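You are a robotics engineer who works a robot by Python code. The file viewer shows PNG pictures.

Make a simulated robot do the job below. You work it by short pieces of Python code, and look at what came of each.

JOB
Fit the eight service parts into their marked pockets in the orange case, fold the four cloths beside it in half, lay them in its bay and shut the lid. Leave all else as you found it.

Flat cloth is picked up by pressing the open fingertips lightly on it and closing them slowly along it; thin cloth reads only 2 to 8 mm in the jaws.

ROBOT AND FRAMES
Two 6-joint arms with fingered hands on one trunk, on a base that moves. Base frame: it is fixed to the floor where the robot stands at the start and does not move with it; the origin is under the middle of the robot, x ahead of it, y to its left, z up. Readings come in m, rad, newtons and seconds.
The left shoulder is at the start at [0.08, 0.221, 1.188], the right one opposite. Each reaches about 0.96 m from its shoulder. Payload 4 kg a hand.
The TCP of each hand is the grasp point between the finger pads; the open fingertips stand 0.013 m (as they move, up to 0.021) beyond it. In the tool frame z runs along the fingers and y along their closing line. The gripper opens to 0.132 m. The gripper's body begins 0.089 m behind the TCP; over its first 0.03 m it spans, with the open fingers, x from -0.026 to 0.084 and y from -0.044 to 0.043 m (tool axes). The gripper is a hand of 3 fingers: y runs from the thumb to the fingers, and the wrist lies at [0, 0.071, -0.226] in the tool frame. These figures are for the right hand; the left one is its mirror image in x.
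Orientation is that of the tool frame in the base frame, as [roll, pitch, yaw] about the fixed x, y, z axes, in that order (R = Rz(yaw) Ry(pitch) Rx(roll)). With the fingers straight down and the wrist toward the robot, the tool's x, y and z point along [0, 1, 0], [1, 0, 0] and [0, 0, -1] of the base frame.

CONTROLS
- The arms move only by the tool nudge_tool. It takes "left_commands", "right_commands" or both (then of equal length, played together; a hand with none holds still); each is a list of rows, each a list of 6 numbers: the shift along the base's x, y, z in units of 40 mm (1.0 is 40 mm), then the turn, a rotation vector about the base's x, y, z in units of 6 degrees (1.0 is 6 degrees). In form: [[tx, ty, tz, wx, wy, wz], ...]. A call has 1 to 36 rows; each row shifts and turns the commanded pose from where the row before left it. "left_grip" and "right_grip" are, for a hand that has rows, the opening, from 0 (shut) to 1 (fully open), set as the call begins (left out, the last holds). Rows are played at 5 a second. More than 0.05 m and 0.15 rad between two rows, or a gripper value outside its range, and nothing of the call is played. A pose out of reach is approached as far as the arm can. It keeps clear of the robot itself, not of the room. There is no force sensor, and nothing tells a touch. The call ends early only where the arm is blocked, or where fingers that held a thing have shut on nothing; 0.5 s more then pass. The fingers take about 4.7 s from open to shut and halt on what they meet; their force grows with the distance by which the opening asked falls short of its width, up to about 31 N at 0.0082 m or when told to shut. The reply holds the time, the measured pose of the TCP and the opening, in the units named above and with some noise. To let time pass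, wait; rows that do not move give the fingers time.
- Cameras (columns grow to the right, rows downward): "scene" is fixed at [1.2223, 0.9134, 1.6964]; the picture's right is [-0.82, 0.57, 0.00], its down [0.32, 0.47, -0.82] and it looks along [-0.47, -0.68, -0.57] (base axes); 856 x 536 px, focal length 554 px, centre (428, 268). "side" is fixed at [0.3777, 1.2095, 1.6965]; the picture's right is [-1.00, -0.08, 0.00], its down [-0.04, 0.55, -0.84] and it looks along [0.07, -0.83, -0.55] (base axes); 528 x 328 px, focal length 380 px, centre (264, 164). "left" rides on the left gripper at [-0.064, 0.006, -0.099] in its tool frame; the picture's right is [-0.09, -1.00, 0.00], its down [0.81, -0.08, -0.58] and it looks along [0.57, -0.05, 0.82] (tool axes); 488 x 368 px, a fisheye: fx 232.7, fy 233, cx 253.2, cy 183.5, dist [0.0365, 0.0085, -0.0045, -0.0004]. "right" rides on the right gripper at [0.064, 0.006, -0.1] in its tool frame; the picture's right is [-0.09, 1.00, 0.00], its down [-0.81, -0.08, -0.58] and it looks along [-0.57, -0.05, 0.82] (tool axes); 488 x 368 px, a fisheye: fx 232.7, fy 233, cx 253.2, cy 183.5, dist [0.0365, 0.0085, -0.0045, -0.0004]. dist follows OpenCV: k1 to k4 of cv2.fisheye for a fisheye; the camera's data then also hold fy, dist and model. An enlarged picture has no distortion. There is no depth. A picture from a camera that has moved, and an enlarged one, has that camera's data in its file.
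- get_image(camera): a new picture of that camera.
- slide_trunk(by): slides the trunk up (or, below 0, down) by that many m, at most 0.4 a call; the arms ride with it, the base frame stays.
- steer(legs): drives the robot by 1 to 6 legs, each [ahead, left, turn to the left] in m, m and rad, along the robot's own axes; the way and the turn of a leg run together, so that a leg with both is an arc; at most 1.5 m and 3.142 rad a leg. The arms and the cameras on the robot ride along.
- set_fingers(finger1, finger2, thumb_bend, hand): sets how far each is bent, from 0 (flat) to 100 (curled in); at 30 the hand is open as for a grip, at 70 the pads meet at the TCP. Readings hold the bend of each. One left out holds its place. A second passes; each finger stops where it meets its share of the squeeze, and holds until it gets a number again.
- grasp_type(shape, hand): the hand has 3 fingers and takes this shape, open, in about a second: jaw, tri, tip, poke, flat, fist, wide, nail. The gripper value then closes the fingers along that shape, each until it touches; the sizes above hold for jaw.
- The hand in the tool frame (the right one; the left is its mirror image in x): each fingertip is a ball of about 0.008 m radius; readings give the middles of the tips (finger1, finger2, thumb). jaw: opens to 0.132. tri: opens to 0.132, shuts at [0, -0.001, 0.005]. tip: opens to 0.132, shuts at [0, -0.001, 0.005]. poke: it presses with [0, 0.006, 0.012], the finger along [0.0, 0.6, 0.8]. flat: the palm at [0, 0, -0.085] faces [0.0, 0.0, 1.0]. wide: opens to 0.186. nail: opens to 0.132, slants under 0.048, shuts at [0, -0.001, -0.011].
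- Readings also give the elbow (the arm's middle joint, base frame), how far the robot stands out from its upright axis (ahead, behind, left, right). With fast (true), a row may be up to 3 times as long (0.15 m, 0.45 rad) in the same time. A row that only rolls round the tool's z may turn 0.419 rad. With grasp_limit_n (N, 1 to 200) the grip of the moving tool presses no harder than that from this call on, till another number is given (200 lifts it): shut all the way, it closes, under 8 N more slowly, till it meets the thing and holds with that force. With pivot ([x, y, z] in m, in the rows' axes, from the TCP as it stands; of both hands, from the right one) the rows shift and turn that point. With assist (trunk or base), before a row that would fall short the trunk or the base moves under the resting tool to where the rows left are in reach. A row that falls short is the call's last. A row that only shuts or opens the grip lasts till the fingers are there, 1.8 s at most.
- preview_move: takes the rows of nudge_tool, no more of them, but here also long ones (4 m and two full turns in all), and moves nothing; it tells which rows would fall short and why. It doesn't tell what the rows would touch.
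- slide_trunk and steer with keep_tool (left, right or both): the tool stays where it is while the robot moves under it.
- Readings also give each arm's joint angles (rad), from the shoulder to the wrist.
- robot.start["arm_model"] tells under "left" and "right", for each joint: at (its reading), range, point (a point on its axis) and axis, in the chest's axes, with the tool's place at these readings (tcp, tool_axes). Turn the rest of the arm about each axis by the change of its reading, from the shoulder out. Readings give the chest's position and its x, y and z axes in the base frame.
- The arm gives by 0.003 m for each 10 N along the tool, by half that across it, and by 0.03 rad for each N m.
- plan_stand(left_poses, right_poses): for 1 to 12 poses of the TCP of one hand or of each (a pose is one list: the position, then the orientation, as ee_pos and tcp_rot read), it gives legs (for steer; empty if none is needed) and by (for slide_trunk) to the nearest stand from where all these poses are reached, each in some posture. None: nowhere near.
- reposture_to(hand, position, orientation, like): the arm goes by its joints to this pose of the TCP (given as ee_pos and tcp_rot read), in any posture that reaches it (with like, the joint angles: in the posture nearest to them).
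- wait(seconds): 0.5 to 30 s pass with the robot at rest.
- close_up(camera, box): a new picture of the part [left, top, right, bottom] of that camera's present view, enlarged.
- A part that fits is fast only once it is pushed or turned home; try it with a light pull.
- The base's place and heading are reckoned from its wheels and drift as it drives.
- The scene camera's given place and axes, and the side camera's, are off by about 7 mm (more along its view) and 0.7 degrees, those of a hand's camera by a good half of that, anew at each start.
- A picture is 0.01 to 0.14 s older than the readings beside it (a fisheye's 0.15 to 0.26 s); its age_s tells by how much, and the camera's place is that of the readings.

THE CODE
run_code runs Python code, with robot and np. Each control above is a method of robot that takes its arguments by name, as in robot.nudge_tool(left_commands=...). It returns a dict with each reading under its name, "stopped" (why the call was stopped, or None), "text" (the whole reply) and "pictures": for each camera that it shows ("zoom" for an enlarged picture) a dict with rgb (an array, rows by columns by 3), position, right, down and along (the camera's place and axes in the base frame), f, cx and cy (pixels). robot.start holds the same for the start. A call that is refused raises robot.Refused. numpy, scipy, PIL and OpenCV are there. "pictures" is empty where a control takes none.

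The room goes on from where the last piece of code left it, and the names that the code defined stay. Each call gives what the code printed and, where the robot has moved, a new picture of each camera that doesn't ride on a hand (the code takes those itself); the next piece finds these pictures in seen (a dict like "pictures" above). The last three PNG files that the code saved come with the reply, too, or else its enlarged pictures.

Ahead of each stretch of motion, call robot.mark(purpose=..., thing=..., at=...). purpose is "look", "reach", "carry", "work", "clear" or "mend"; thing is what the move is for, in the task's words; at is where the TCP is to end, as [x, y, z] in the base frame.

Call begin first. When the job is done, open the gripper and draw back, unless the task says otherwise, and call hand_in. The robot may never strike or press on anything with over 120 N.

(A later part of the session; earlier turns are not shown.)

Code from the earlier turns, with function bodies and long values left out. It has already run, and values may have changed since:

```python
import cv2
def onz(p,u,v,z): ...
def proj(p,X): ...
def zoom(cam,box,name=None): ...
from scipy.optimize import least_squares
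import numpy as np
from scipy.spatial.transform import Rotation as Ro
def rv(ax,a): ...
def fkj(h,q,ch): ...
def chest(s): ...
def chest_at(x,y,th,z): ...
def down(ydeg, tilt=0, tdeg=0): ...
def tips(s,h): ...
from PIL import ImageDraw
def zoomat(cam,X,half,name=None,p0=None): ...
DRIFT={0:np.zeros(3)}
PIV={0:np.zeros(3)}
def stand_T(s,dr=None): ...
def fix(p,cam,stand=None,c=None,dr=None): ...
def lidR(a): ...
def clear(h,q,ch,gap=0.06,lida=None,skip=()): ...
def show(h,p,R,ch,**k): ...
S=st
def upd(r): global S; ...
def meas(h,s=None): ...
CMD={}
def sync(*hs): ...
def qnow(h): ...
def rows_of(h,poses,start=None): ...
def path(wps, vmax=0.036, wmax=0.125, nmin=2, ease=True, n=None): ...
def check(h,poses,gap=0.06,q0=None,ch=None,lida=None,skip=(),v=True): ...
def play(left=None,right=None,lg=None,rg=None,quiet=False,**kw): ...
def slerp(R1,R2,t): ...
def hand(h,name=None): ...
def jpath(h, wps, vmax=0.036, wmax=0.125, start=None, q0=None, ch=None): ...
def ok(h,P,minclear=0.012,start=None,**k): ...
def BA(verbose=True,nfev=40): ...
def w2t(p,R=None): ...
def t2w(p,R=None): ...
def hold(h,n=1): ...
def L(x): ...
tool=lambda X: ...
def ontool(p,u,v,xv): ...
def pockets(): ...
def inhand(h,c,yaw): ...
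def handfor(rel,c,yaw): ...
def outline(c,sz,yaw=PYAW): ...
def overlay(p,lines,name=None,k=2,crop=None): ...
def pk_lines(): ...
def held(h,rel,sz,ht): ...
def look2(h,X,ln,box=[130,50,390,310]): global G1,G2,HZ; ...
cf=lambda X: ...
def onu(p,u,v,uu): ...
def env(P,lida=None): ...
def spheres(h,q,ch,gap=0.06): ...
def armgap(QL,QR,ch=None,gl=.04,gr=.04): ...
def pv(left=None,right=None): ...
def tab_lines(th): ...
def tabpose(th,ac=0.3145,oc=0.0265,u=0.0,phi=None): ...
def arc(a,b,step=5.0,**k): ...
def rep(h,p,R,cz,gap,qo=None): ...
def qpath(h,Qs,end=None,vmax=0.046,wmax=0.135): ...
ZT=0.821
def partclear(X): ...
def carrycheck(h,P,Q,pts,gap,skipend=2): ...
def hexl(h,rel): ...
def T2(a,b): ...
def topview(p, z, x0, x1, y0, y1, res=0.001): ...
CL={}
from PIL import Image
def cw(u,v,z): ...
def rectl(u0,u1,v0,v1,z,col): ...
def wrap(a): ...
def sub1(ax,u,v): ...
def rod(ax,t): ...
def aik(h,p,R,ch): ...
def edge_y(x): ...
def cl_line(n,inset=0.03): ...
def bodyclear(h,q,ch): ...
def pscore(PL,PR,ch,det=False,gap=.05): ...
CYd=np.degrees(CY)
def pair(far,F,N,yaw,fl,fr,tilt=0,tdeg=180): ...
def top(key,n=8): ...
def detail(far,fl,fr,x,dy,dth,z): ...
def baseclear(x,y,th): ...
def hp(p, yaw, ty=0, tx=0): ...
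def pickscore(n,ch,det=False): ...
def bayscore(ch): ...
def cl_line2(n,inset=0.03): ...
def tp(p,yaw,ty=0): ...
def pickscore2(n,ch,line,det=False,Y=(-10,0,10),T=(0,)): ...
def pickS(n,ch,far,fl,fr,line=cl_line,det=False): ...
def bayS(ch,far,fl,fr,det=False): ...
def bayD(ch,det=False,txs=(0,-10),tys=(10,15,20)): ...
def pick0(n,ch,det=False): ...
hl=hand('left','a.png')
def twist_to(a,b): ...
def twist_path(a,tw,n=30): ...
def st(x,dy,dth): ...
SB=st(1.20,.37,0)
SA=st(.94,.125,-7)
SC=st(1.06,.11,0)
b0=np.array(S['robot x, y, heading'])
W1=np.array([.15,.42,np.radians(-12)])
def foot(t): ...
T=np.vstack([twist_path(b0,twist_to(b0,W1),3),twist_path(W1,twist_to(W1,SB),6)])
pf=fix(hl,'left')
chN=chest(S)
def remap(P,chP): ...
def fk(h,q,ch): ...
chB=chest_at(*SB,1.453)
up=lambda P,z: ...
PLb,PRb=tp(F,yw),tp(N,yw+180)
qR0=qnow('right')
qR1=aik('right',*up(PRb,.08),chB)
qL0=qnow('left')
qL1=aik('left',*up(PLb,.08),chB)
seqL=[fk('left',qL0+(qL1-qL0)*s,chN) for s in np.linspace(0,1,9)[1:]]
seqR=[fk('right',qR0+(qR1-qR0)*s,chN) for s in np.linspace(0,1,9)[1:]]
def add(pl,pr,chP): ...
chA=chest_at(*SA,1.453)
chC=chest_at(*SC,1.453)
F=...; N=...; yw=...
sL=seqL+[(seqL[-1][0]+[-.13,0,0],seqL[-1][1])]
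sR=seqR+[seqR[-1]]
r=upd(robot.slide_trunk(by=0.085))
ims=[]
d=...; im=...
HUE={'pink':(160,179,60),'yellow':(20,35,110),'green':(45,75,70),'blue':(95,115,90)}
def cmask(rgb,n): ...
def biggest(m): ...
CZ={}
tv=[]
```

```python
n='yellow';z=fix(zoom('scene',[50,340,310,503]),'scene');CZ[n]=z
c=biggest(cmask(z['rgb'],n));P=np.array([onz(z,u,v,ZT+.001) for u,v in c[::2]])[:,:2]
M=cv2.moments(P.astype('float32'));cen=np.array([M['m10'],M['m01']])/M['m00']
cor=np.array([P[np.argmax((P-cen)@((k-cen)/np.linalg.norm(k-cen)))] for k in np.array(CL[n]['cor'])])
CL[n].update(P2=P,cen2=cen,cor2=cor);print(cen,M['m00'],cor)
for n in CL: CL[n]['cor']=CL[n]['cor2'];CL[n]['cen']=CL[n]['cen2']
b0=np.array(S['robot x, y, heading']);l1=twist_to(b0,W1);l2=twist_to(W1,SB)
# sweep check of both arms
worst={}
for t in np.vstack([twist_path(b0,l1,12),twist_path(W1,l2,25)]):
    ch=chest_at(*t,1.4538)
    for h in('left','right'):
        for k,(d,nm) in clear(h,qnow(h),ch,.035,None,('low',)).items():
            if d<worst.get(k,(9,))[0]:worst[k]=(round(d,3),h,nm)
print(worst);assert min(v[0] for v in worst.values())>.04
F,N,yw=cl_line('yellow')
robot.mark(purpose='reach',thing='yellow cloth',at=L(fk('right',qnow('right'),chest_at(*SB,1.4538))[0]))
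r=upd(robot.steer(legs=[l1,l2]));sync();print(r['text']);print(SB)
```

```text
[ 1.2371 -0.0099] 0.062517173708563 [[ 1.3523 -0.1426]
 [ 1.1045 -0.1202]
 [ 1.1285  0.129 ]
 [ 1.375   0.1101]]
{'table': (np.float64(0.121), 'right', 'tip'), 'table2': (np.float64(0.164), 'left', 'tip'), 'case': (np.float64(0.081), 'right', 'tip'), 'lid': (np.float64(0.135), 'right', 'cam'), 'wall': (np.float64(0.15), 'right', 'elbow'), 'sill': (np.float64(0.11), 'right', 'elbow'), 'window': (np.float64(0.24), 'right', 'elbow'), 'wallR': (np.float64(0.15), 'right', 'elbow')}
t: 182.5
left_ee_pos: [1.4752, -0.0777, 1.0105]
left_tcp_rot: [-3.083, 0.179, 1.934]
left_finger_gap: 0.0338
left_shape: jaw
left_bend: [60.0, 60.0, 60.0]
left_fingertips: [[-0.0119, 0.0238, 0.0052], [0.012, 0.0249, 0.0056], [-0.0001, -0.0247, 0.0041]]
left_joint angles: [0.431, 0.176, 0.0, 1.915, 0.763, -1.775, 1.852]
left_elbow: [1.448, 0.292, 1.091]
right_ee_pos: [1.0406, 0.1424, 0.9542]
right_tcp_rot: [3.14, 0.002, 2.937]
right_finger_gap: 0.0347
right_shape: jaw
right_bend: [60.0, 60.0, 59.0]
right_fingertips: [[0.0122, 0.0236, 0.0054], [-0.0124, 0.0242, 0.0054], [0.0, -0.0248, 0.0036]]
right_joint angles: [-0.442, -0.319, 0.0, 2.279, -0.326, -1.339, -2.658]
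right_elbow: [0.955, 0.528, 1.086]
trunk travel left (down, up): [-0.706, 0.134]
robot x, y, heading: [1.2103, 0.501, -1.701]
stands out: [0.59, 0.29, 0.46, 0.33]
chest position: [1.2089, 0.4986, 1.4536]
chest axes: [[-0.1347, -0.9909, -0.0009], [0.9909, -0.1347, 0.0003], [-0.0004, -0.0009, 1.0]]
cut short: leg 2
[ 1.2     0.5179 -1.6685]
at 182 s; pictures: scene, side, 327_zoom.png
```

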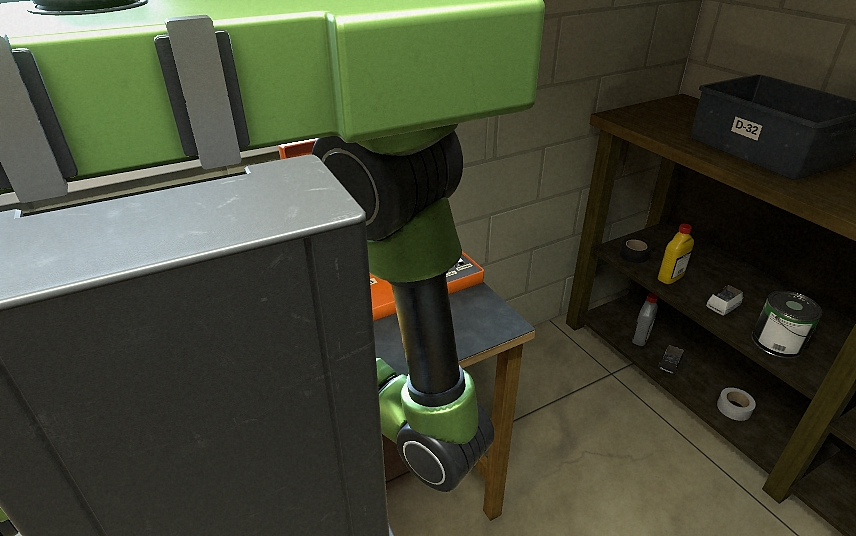

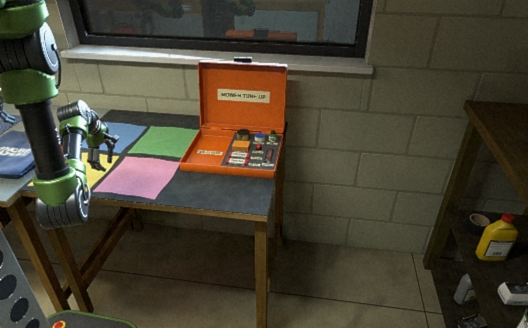

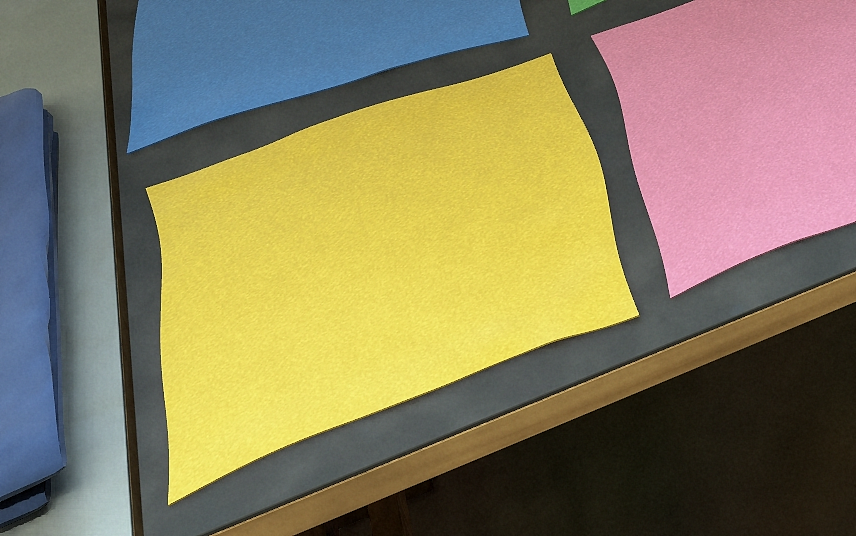

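```python
print({k:v for k,v in r.items() if k not in('pictures','text') and not k.startswith(('left','right'))})
STAND=2;DRIFT[2]=np.zeros(3);PIV[2]=np.r_[S['robot x, y, heading'][:2],0];print(PIV)
HL=hand('left');HRr=hand('right')
def cl_lines(names=None): return [(np.c_[CL[n]['P2'][::12],np.full(len(CL[n]['P2'][::12]),ZT+.001)],(255,0,0)) for n in(names or CL)]
overlay(fix(HL,'left'),cl_lines(),'a.png');overlay(fix(HRr,'right'),cl_lines(),'b.png')
z=zoom('side',[0,80,330,328],'c.png')
```

```text
{'stopped': None, 't': 182.5, 'trunk travel left (down, up)': [-0.706, 0.134], 'robot x, y, heading': [1.2103, 0.501, -1.701], 'stands out': [0.59, 0.29, 0.46, 0.33], 'chest position': [1.2089, 0.4986, 1.4536], 'chest axes': [[-0.1347, -0.9909, -0.0009], [0.9909, -0.1347, 0.0003], [-0.0004, -0.0009, 1.0]], 'cut short': 'leg 2'}
{0: array([0., 0., 0.]), 1: array([0.084, 0.   , 0.   ]), 2: array([1.2103, 0.501 , 0.    ])}
at 182 s; pictures: a.png, b.png, c.png
```

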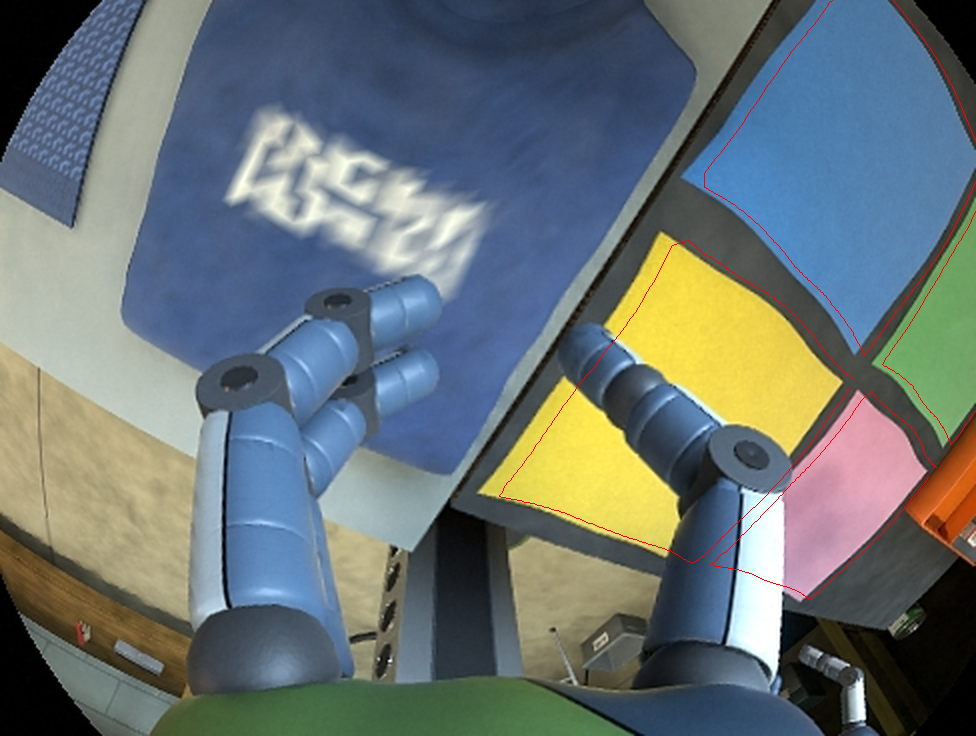

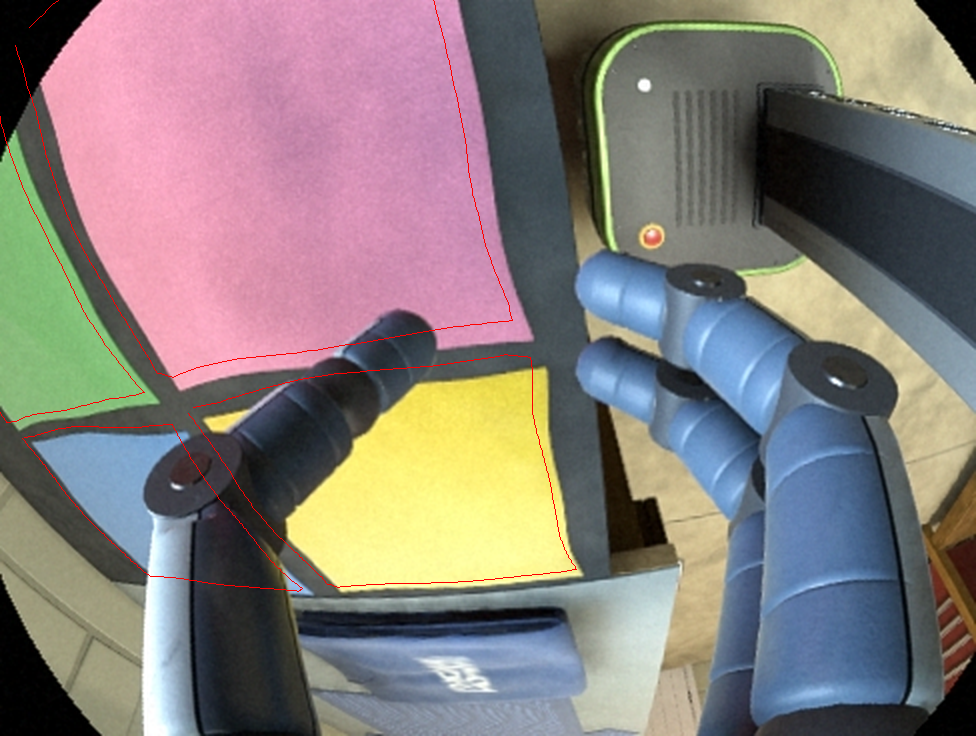

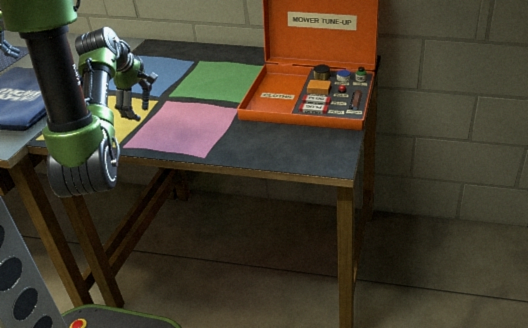

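```python
from scipy.spatial import cKDTree
def edgepts(p,n,k=3):
    rgb=cv2.resize(p['rgb'],None,fx=k,fy=k,interpolation=cv2.INTER_CUBIC);m=cmask(rgb,n)
    cs,_=cv2.findContours(m,cv2.RETR_EXTERNAL,cv2.CHAIN_APPROX_NONE);out=[];g=cv2.GaussianBlur(rgb.max(2).astype('float32'),(0,0),1.5)
    from scipy.ndimage import map_coordinates
    for c in cs:
        if cv2.contourArea(c)<2000: continue
        c=c[:,0].astype(float);t=np.roll(c,-6,0)-np.roll(c,6,0);t/=np.linalg.norm(t,axis=1)[:,None]+1e-9;nn=np.c_[-t[:,1],t[:,0]]
        for a,b in zip(c[::6],nn[::6]):
            s=np.arange(-9,9.1,.5);X=a+s[:,None]*b
            if X.min()<2 or X[:,0].max()>g.shape[1]-3 or X[:,1].max()>g.shape[0]-3: continue
            v=map_coordinates(g,[X[:,1],X[:,0]],order=1)
            if abs(v[0]-v[-1])<40: continue
            dv=np.abs(np.gradient(v));w=np.maximum(dv-.5*dv.max(),0);out.append((a+b*(s@w)/w.sum()+.5)/k)
    return np.array(out).reshape(-1,2)
def rays(p,uv):
    if p.get('model')=='fisheye':
        K=np.array([[p['f'],0,p['cx']],[0,p['fy'],p['cy']],[0,0,1.]]);xy=cv2.fisheye.undistortPoints(uv[None].astype(float),K,np.array(p['dist'],float))[0]
    else: xy=(uv-[p['cx'],p['cy']])/[p['f'],p.get('fy',p['f'])]
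    return xy[:,:1]*p['right']+xy[:,1:]*p['down']+p['along']
def onzs(p,uv,z):
    d=rays(p,uv);return p['position']+d*((z-p['position'][2])/d[:,2])[:,None]
def fitdrift(pics,names,maxd=.45,setit=True):
    D=[]
    for cam,p in pics:
        q=fix(p,cam,STAND,None,np.zeros(3))
        for n in names:
            uv=edgepts(p,n)
            if len(uv)==0: continue
            d=rays(q,uv);k=d[:,2]<-.2;uv=uv[k];X=onzs(q,uv,ZT+.0015);k=np.linalg.norm(X-q['position'],axis=1)<maxd
            if k.sum(): D.append((n,cam,q['position'],X[k]))
    TR={n:cKDTree(np.vstack([CL[n]['P2'],(CL[n]['P2']+np.roll(CL[n]['P2'],1,0))/2])) for n in names}
    def res(x):
        R,t=stand_T(STAND,x[:3]);return np.concatenate([TR[n].query(((o+(X-o)*(1-x[3]/(o[2]-ZT)))@R.T+t)[:,:2])[0] for n,c,o,X in D]+[[x[3]*.5]])
    x=np.r_[DRIFT[STAND],0]
    for fs in(.01,.003,.001): x=least_squares(res,x,loss='cauchy',f_scale=fs,x_scale=.003,diff_step=None).x
    e=res(x);print('drift',np.round(x,4),'n',len(e),'inl',(e<.003).sum(),'rms %.4f'%np.sqrt((e[e<.003]**2).mean()))
    if setit: DRIFT[STAND]=x[:3].copy()
    return x
for pics in([('left',HL)],[('right',HRr)],[('left',HL),('right',HRr)]): fitdrift(pics,list(CL))
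overlay(fix(HL,'left'),cl_lines(),'a.png');overlay(fix(HRr,'right'),cl_lines(),'b.png')
def basew():
    b=np.array(S['robot x, y, heading']);return np.r_[t2w(np.r_[b[:2],0])[:2],b[2]+DRIFT[STAND][2]]
print(basew(),baseclear(*basew()))
```

```text
drift [-0.022  -0.0057  0.0127 -0.001 ] n 523 inl 219 rms 0.0006
drift [-0.0191 -0.0053  0.0109 -0.0023] n 744 inl 406 rms 0.0004
drift [-0.0187 -0.0055  0.0092 -0.0025] n 1266 inl 625 rms 0.0006
[ 1.1916  0.4955 -1.6918] 0.08043939313104784
at 182 s; pictures: a.png, b.png
```

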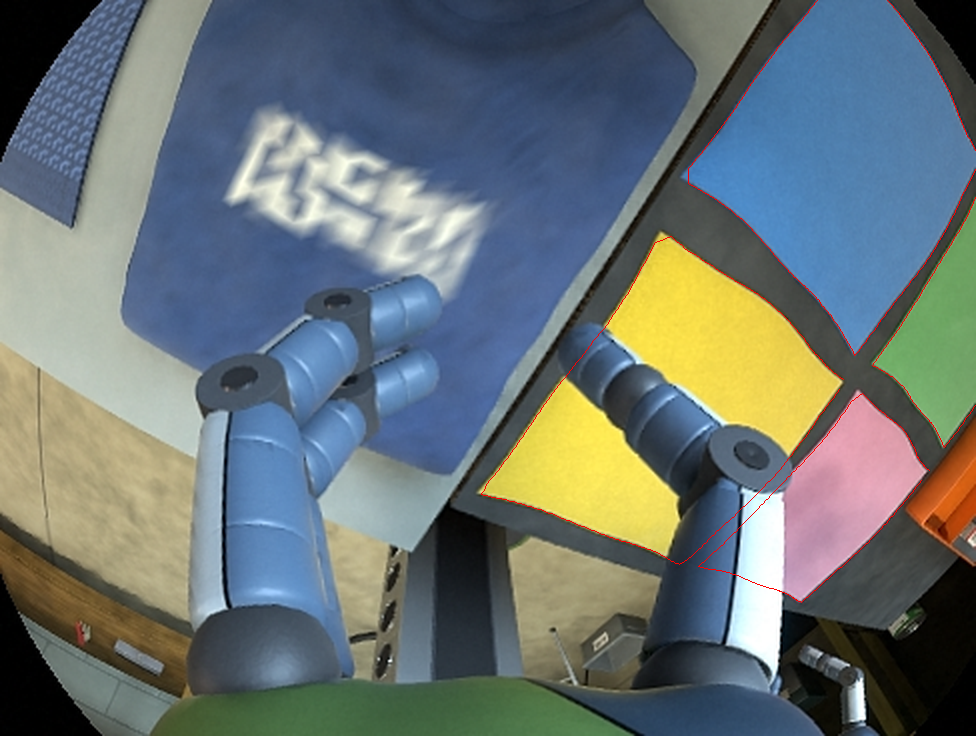

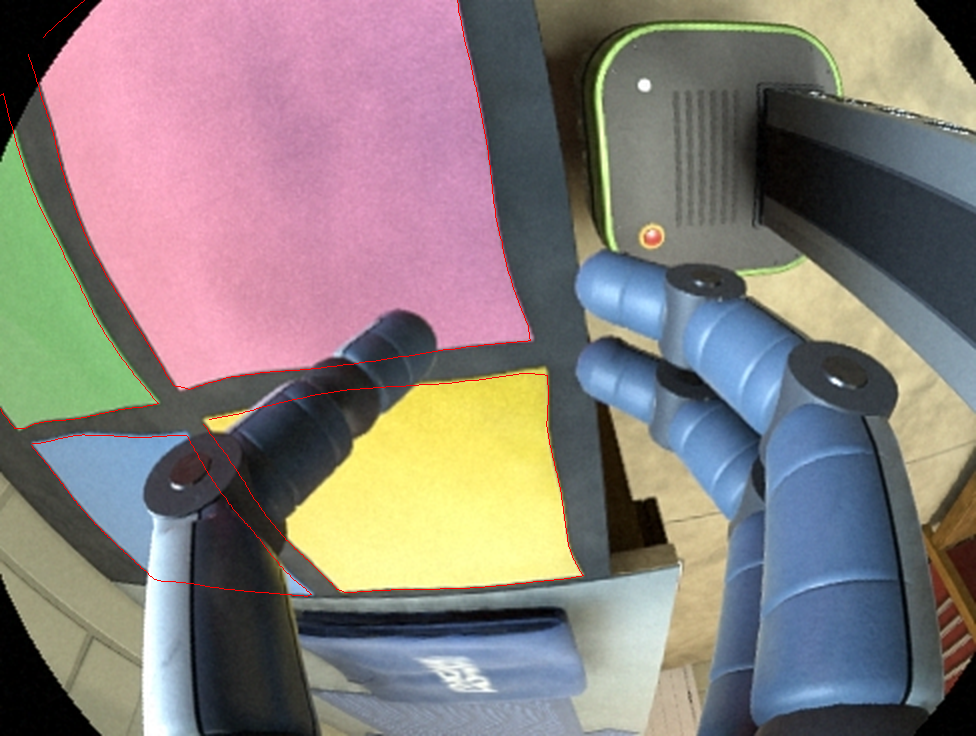

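```python
def pinchpts(n,half=0.095):
    P=CL[n]['P2'];c=CL[n]['cen'];cor=np.array(CL[n]['cor']);f=(cor[0]+cor[1])/2;m=(cor[2]+cor[3])/2;e=(m-f)/np.linalg.norm(m-f);x=np.array([e[1],-e[0]])
    a=(P-c)@x;s=(P-c)@e;mid=(s[(abs(a)<.03)&(s>0)].mean()+s[(abs(a)<.03)&(s<0)].mean())/2;o=[]
    for sg in(-1,1):
        k=(sg*s>.02)&(sg*s<.112);off=(a[k&(a>.1)].mean()+a[k&(a<-.1)].mean())/2;oc=(((f,m)[sg>0])-c)@x
        o.append(np.r_[c+e*(mid+sg*half)+x*(off+oc)/2,ZT])
    d=o[1]-o[0];return o[0],o[1],np.degrees(np.arctan2(d[1],d[0]))-90
for n in CL: print(n,pinchpts(n))
def chW():
    Rs,ts=stand_T(STAND);c=chest(S);return (Rs@c[0]+ts,Rs@c[1])
def steps(h,P):
    A=[CMD[h]]+list(P);return max(np.linalg.norm(b[0]-a[0]) for a,b in zip(A,A[1:])),max(Ro.from_matrix(b[1]@a[1].T).magnitude() for a,b in zip(A,A[1:]))
def ok2(PL,PR,gap=.055,minclear=.012,mingap=.015,lida=None,skip=()):
    ch=chest(S);c=9
    QL=check('left',PL,gap=gap,lida=lida,skip=skip);QR=check('right',PR,gap=gap,lida=lida,skip=skip);g=armgap(QL,QR,ch,gap,gap)
    for h,Q,P in(('left',QL,PL),('right',QR,PR)):
        assert max(np.linalg.norm(fkj(h,q,ch)[0]-p[0]) for q,p in zip(Q,P))<.002,'ik '+h
        c=min(c,min(d for q in Q for d,_ in clear(h,q,chW(),gap,lida,skip).values()))
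    b=min(bodyclear(h,q,ch) for h,Q in(('left',QL),('right',QR)) for q in Q)
    print('arm gap',g,'body %.3f'%b,'steps',np.round(steps('left',PL),3),np.round(steps('right',PR),3));pv(PL,PR)
    assert c>minclear and g[0]>mingap and b>.02
F,N,yw=pinchpts('yellow');HOV=ZT+.0133+.002+.022
TL=w2t(np.r_[F[:2],HOV],down(yw));TR_=w2t(np.r_[N[:2],HOV],down(yw+180))
p0,R0_=CMD['right'];y0=np.degrees(np.arctan2(R0_[1,1],R0_[0,1]));y1=np.degrees(np.arctan2(TR_[1][1,1],TR_[1][0,1]))-360;print(y0,y1)
def rpath(T):
    W=[]
    for s in np.linspace(0,1,41):
        yd=y0+(y1-y0)*s;hd=-72+10*s;rel=np.radians(yd-hd);tl=T*max(0,np.cos(rel*.85))**2
        p=p0+(TR_[0]-p0)*[s,s,0]+[0,0,(TR_[0][2]-p0[2])*np.clip((s-.45)/.55,0,1)**1.5]+np.radians(tl)*.1*np.array([np.cos(np.radians(hd)),np.sin(np.radians(hd)),0])
        W.append((p,down(yd,tl,hd)))
    W[0]=CMD['right'];W[-1]=TR_;return path(W,.04,.14,n=35)
PR=rpath(22)
PL=path([CMD['left'],(TL[0]+[.06,-.005,.075],slerp(CMD['left'][1],TL[1],.8)),(TL[0]+[.004,0,.02],TL[1]),TL],n=22);PL=hold('left',13)+PL
ok2(PL,PR)
```

```text
pink (array([ 0.9531, -0.0843,  0.821 ]), array([0.9789, 0.1039, 0.821 ]), np.float64(-7.806625420269526))
yellow (array([ 1.2288, -0.1069,  0.821 ]), array([1.2475, 0.0822, 0.821 ]), np.float64(-5.636163316002822))
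green (array([ 0.9338, -0.3688,  0.821 ]), array([ 0.9524, -0.1797,  0.821 ]), np.float64(-5.618923857867202))
blue (array([ 1.2008, -0.3895,  0.821 ]), array([ 1.2294, -0.2017,  0.821 ]), np.float64(-8.66958105131124))
78.27788693461325 -186.16427671896574
left 35 rows; ik err 0.0001; max dq 0.05; margin 0.24 j6 @0 {} end q [-0.07  0.37  0.    1.21  0.7  -1.52  1.65]
right 35 rows; ik err 0.1327; max dq 0.18; margin 0.00 j6 @8 {} end q [-0.67  0.09  0.    1.59  0.57 -1.27  2.16]
Traceback (most recent call last):
  File "code107", line 34, in <module>
    ok2(PL,PR)
    ~~~^^^^^^^
  File "code107", line 17, in ok2
    assert max(np.linalg.norm(fkj(h,q,ch)[0]-p[0]) for q,p in zip(Q,P))<.002,'ik '+h
           ^^^^^^^^^^^^^^^^^^^^^^^^^^^^^^^^^^^^^^^^^^^^^^^^^^^^^^^^^^^^^^^^^
AssertionError: ik right
at 182 s; pictures: none, as the robot has not moved
```

```python
ch=chest(S);qa=qnow('right');qb=aik('right',*TR_,ch);qh=aik('right',TR_[0]+[0,0,.03],TR_[1],ch)
def mid(s,q6,dq2=0): 
    q=qa+(qh-qa)*s;q[5]=q6;q[1]+=dq2;return q
PR=qpath('right',[mid(.25,-1.65,-.03),mid(.5,-1.85,-.06),mid(.75,-1.65,-.02),qb],TR_,vmax=.046,wmax=.143)
print(len(PR));print(np.round([p[0] for p in PR[::3]],3))
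PL=path([CMD['left'],(TL[0]+[.06,-.005,.075],slerp(CMD['left'][1],TL[1],.8)),(TL[0]+[.004,0,.02],TL[1]),TL],n=17);PL=hold('left',len(PR)-17)+PL
ok2(PL,PR)
```

```text
36
[[1.05  0.146 0.951]
 [1.099 0.157 0.938]
 [1.14  0.157 0.934]
 [1.17  0.147 0.931]
 [1.184 0.136 0.922]
 [1.185 0.123 0.909]
 [1.182 0.103 0.899]
 [1.182 0.073 0.899]
 [1.187 0.052 0.899]
 [1.196 0.052 0.889]
 [1.216 0.064 0.874]
 [1.248 0.081 0.862]]
left 36 rows; ik err 0.0001; max dq 0.07; margin 0.24 j6 @0 {} end q [-0.07  0.37  0.    1.21  0.7  -1.52  1.65]
right 36 rows; ik err 0.0000; max dq 0.15; margin 0.16 j6 @17 {} end q [-0.67  0.09  0.    1.59  0.57 -1.27  2.16]
arm gap (0.033, 'fore', 'flange', 35) body 0.091 steps [0.019 0.041] [0.018 0.139]
at 182 s; pictures: scene, side
```

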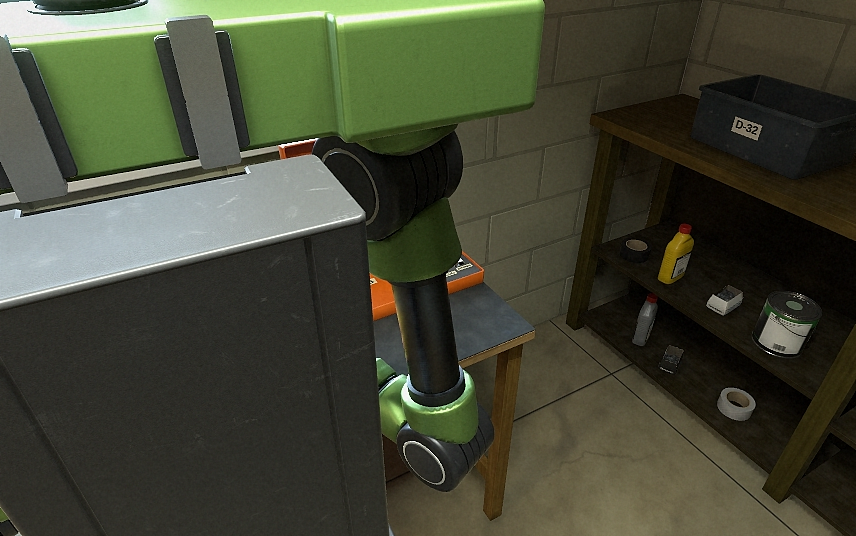

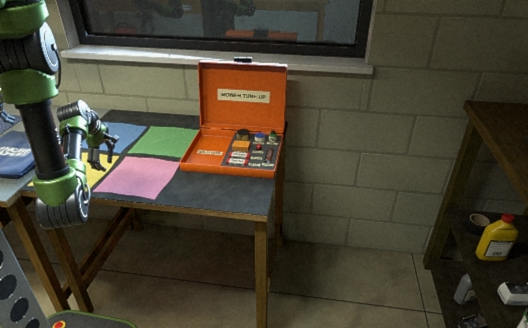

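```python
ok2(PL,PR,skip=('low',))
robot.mark(purpose='reach',thing='yellow cloth',at=L(TL[0]))
play(PL,PR,lg=.417,rg=.417)
HL=hand('left');HRr=hand('right')
def tiplines(z=None):
    o=[]
    for h in('left','right'):
        for t_ in tips(S,h):
            c=t2w(t_);o.append((np.c_[c[0]+.004*np.cos(np.linspace(0,6.3,9)),c[1]+.004*np.sin(np.linspace(0,6.3,9)),np.full(9,z or ZT+.002)],(0,0,255)))
    return o
overlay(fix(HL,'left'),cl_lines()+tiplines(),'a.png');overlay(fix(HRr,'right'),cl_lines()+tiplines(),'b.png')
for h in('left','right'): print(np.round(tips(S,h),4))
```

```text
left 36 rows; ik err 0.0001; max dq 0.07; margin 0.24 j6 @0 {'table': (0.024, 'tip', 35)} end q [-0.07  0.37  0.    1.21  0.7  -1.52  1.65]
right 36 rows; ik err 0.0000; max dq 0.15; margin 0.16 j6 @17 {'table': (0.024, 'tip', 35)} end q [-0.67  0.09  0.    1.59  0.57 -1.27  2.16]
arm gap (0.033, 'fore', 'flange', 35) body 0.091 steps [0.019 0.041] [0.018 0.139]
t 190.1 left [ 1.2422 -0.1021  0.8575] err mm [ 0.2 -0.4 -0.8] deg [ 0.12  0.08 -0.13] gap 0.0545 q [-0.072  0.358  0.     1.234  0.696 -1.524  1.656] chest z 1.4536
t 190.1 right [1.2628 0.0858 0.8581] err mm [ 0.4 -1.4 -0.2] deg [0.14 0.19 0.08] gap 0.0552 q [-0.675  0.086  0.     1.6    0.564 -1.271  2.164] chest z 1.4536
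[[ 1.2757 -0.118   0.8525]
 [ 1.2788 -0.0941  0.8521]
 [ 1.2069 -0.0987  0.8531]]
[[1.2267 0.0771 0.853 ]
 [1.2291 0.1015 0.853 ]
 [1.2985 0.0819 0.8537]]
at 190 s; pictures: scene, side, a.png, b.png
```

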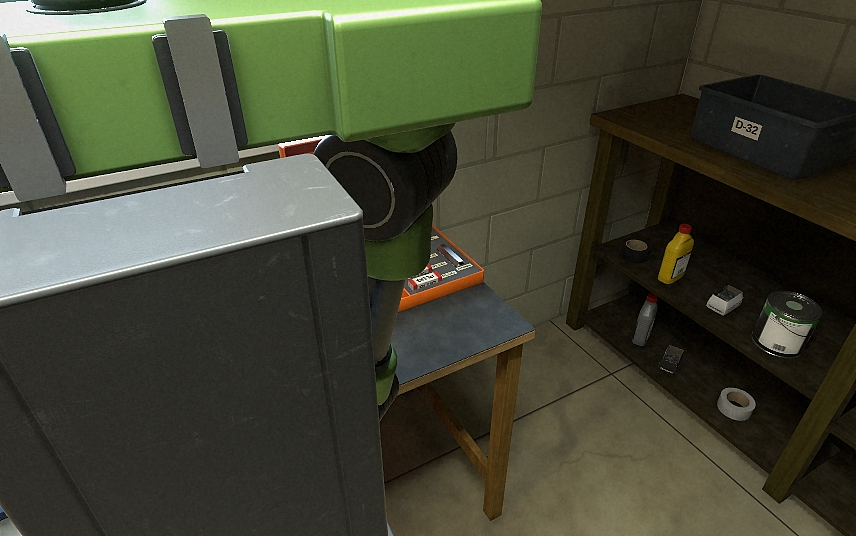

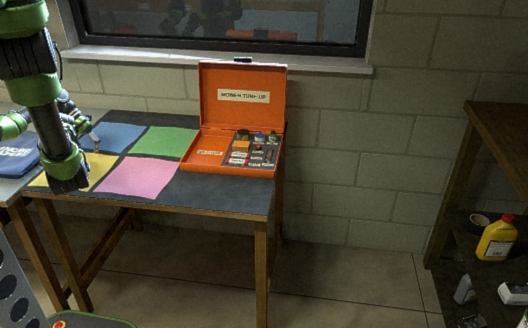

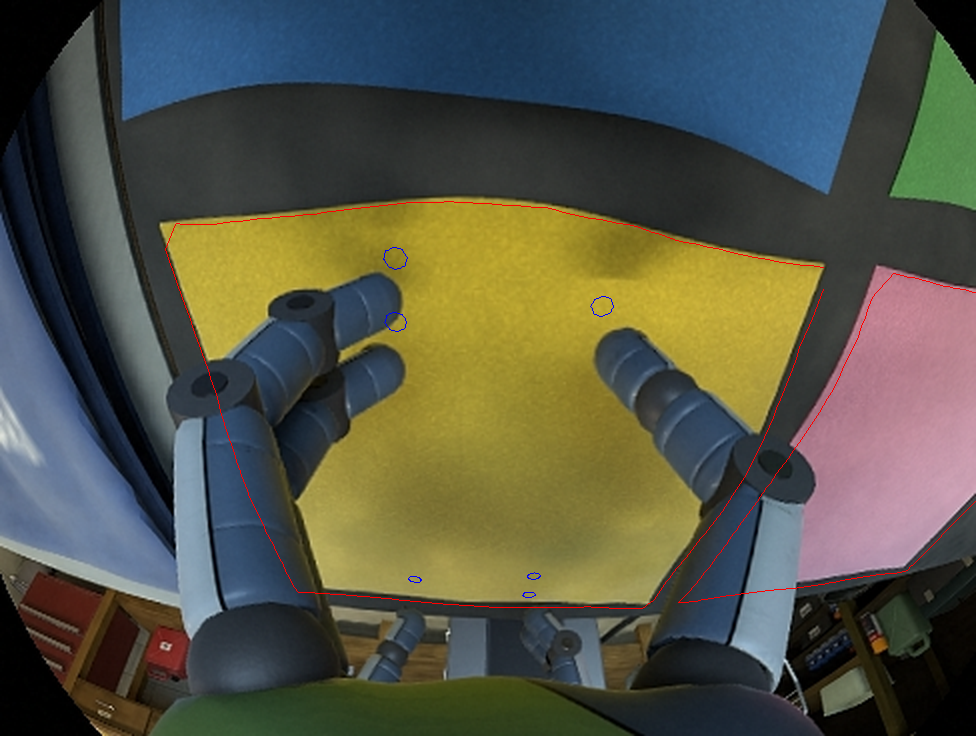

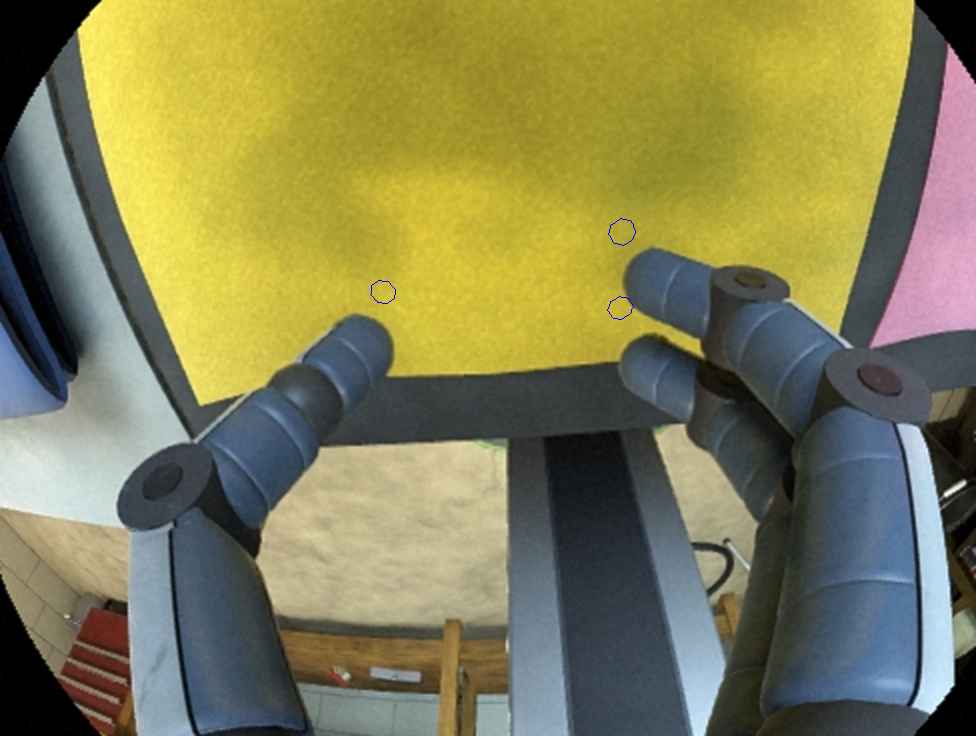

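```python
HL=hand('left');HRr=hand('right')
for pics in([('left',HL)],[('right',HRr)],[('left',HL),('right',HRr)]): fitdrift(pics,list(CL),.3)
def level(h,R):
    t=np.array(S[h+'_fingertips']);a=((t[0,2]+t[1,2])/2-t[2,2])/((t[0,1]+t[1,1])/2-t[2,1]);return R@rv([1,0,0],-a)
def pinchpose(n,z):
    F,N,yw=pinchpts(n);return w2t(np.r_[F[:2],z],level('left',down(yw))),w2t(np.r_[N[:2],z],level('right',down(yw+180)))
ZP=0.8345
TL,TR_=pinchpose('yellow',ZP)
def desc(h,T): return [(CMD[h][0]+(T[0]-CMD[h][0])*np.array([min(1,2*s)]*2+[s]),slerp(CMD[h][1],T[1],min(1,2*s))) for s in(.35,.65,.85,.95,1,1)]
PL=desc('left',TL);PR=desc('right',TR_);ok2(PL,PR)
robot.mark(purpose='reach',thing='yellow cloth',at=L(TL[0]))
play(PL,PR)
for h in('left','right'): print(np.round(tips(S,h),4),S[h+'_bend'])
hand('left','a.png');hand('right','b.png');None
```

```text
drift [-0.023  -0.004   0.0138 -0.0033] n 1096 inl 652 rms 0.0007
drift [-0.0301 -0.0069  0.0324 -0.0019] n 695 inl 369 rms 0.0006
drift [-0.0192 -0.004   0.0083 -0.0025] n 1790 inl 994 rms 0.0012
left 6 rows; ik err 0.0001; max dq 0.04; margin 0.51 j6 @0 {} end q [-0.07  0.38  0.    1.13  0.69 -1.46  1.61]
right 6 rows; ik err 0.0001; max dq 0.03; margin 0.76 j6 @0 {} end q [-0.68  0.1   0.    1.51  0.57 -1.21  2.13]
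arm gap (0.033, 'fore', 'flange', 0) body 0.119 steps [0.008 0.006] [0.008 0.009]
t 191.3 left [ 1.2433 -0.1036  0.8349] err mm [ 0.3 -0.4  0.4] deg [-0.1   0.16 -0.18] gap 0.0547 q [-0.073  0.37   0.     1.15   0.691 -1.466  1.611] chest z 1.4536
t 191.3 right [1.2637 0.0851 0.8343] err mm [ 0.5 -0.6 -0.2] deg [0.01 0.13 0.03] gap 0.0552 q [-0.682  0.094  0.     1.522  0.562 -1.213  2.135] chest z 1.4536
[[ 1.2768 -0.1195  0.8303]
 [ 1.2799 -0.0957  0.8297]
 [ 1.208  -0.1002  0.8302]] [53.0, 54.0, 53.0]
[[1.2275 0.0764 0.8296]
 [1.2299 0.1008 0.8295]
 [1.2993 0.0812 0.8294]] [54.0, 54.0, 53.0]
at 191 s; pictures: scene, side, a.png, b.png
```

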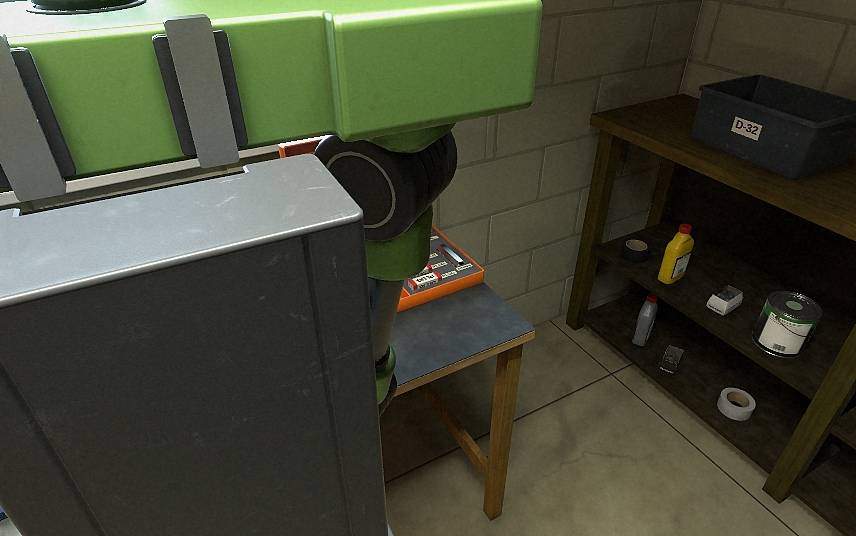

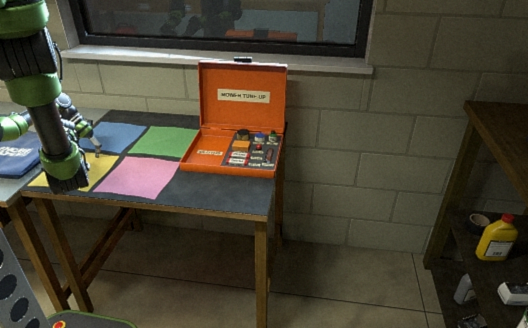

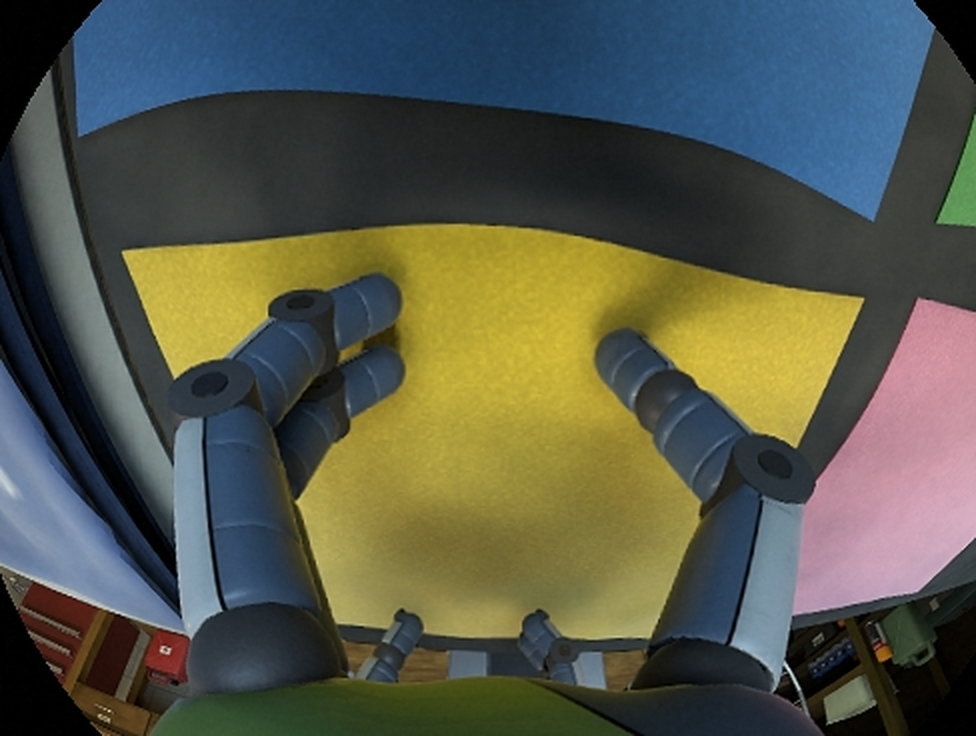

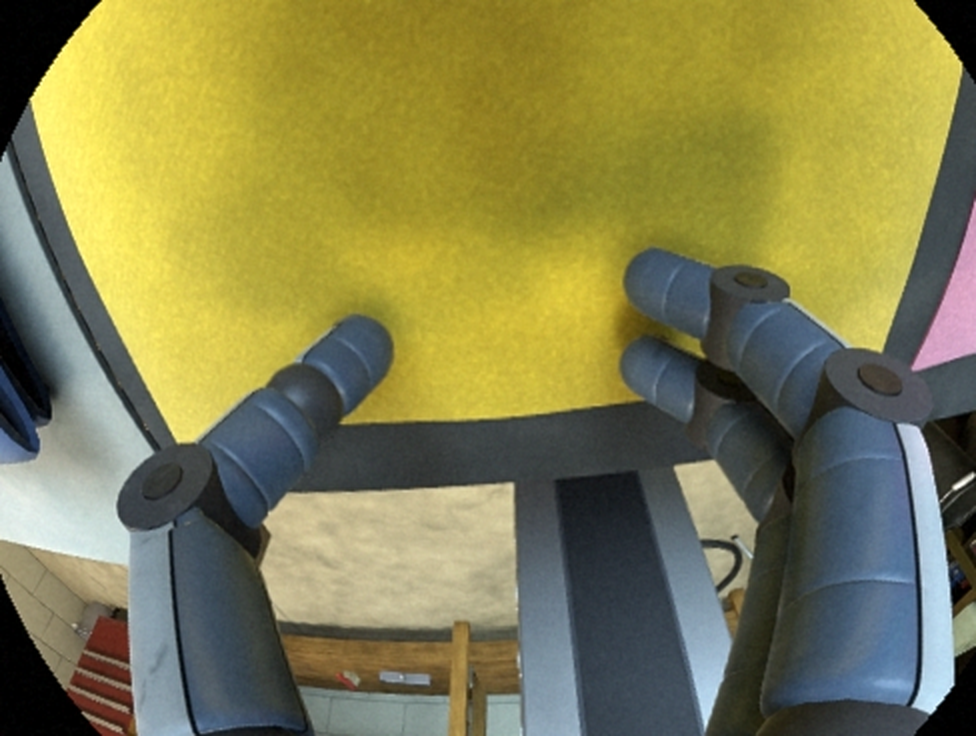

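```python
PL=[(CMD['left'][0]+[0,0,-.0015],CMD['left'][1])]*2;PR=[(CMD['right'][0]+[0,0,-.0015],CMD['right'][1])]*2
robot.mark(purpose='work',thing='yellow cloth',at=L(PL[-1][0]))
play(PL,PR)
for h in('left','right'): print(np.round(tips(S,h),4),S[h+'_bend'],S[h+'_fingertips'])
```

```text
t 192.3 left [ 1.2436 -0.1036  0.8353] err mm [ 0.6 -0.4  2.3] deg [-0.15  0.22 -0.18] gap 0.0541 q [-0.072  0.372  0.     1.147  0.693 -1.464  1.607] chest z 1.4537
t 192.3 right [1.264  0.0849 0.8341] err mm [ 0.8 -0.8  1.1] deg [-0.03 -0.27  0.14] gap 0.0545 q [-0.679  0.096  0.     1.517  0.571 -1.211  2.126] chest z 1.4537
[[ 1.2771 -0.1195  0.8306]
 [ 1.281  -0.0954  0.8303]
 [ 1.2079 -0.0991  0.8303]] [54.0, 53.0, 54.0] [[-0.0121, 0.035, 0.0049], [0.0123, 0.0362, 0.0052], [0.0006, -0.036, 0.0048]]
[[1.2278 0.0761 0.8292]
 [1.2302 0.1005 0.8291]
 [1.2997 0.0811 0.8295]] [54.0, 53.0, 54.0] [[0.0125, 0.035, 0.0052], [-0.012, 0.0352, 0.0053], [0.0001, -0.0359, 0.0043]]
at 192 s; pictures: scene, side
```

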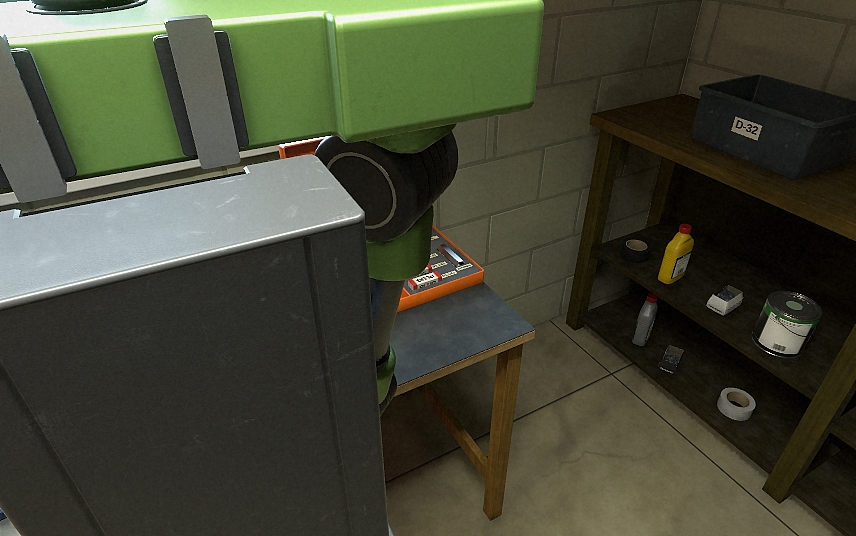

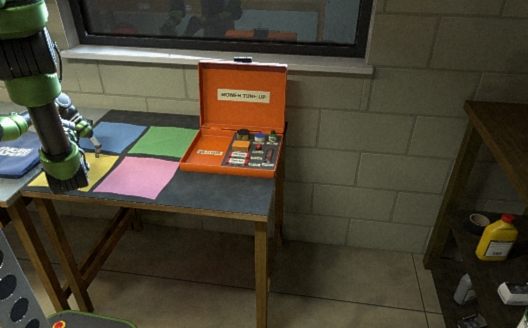

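```python
PL=[(CMD['left'][0]+[0,0,.0009],CMD['left'][1])]*12;PR=hold('right',12)
robot.mark(purpose='work',thing='yellow cloth',at=L(PL[-1][0]))
r=play(PL,PR,lg=0,rg=0,grasp_limit_n=15)
for h in('left','right'): print(np.round(tips(S,h),4),S[h+'_bend'],S[h+'_fingertips'])
print([l for l in r['text'].split('\n') if not l.startswith(('left_','right_'))])
hand('left','a.png');hand('right','b.png');zoom('side',[20,100,160,220],'c.png');None
```

```text
t 197.7 left [ 1.2434 -0.1037  0.8342] err mm [ 0.4 -0.5  0.3] deg [-0.09  0.22 -0.29] gap 0.0092 q [-0.072  0.37   0.     1.147  0.693 -1.466  1.607] chest z 1.4536
t 197.7 right [1.2638 0.0846 0.8331] err mm [ 0.6 -1.1  0.1] deg [-0.   -0.04 -0.09] gap 0.0085 q [-0.682  0.096  0.     1.518  0.565 -1.21   2.129] chest z 1.4536
[[ 1.2472 -0.1156  0.8331]
 [ 1.2419 -0.0916  0.8307]
 [ 1.2297 -0.1017  0.8322]] [72.0, 74.0, 65.0] [[-0.0114, 0.0051, 0.0012], [0.0119, -0.0029, 0.0035], [0.0005, -0.0139, 0.0019]]
[[1.2662 0.072  0.8301]
 [1.264  0.0973 0.8321]
 [1.2803 0.0833 0.8303]] [75.0, 74.0, 63.0] [[0.0123, -0.0038, 0.003], [-0.0126, 0.0012, 0.001], [-0.0005, -0.0166, 0.0026]]
['t: 197.7', "left joints allow a turn about the tool's z of: [2.618, -1.222]", "right joints allow a turn about the tool's z of: [0.698, -1.396]", 'trunk travel left (down, up): [-0.706, 0.134]', 'robot x, y, heading: [1.2103, 0.501, -1.701]', 'stands out: [0.68, 0.29, 0.3, 0.32]', 'chest position: [1.2093, 0.4969, 1.4536]', 'chest axes: [[-0.1346, -0.9909, -0.002], [0.9909, -0.1346, -0.0003], [0.0, -0.002, 1.0]]']
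at 198 s; pictures: scene, side, a.png, b.png, c.png
```

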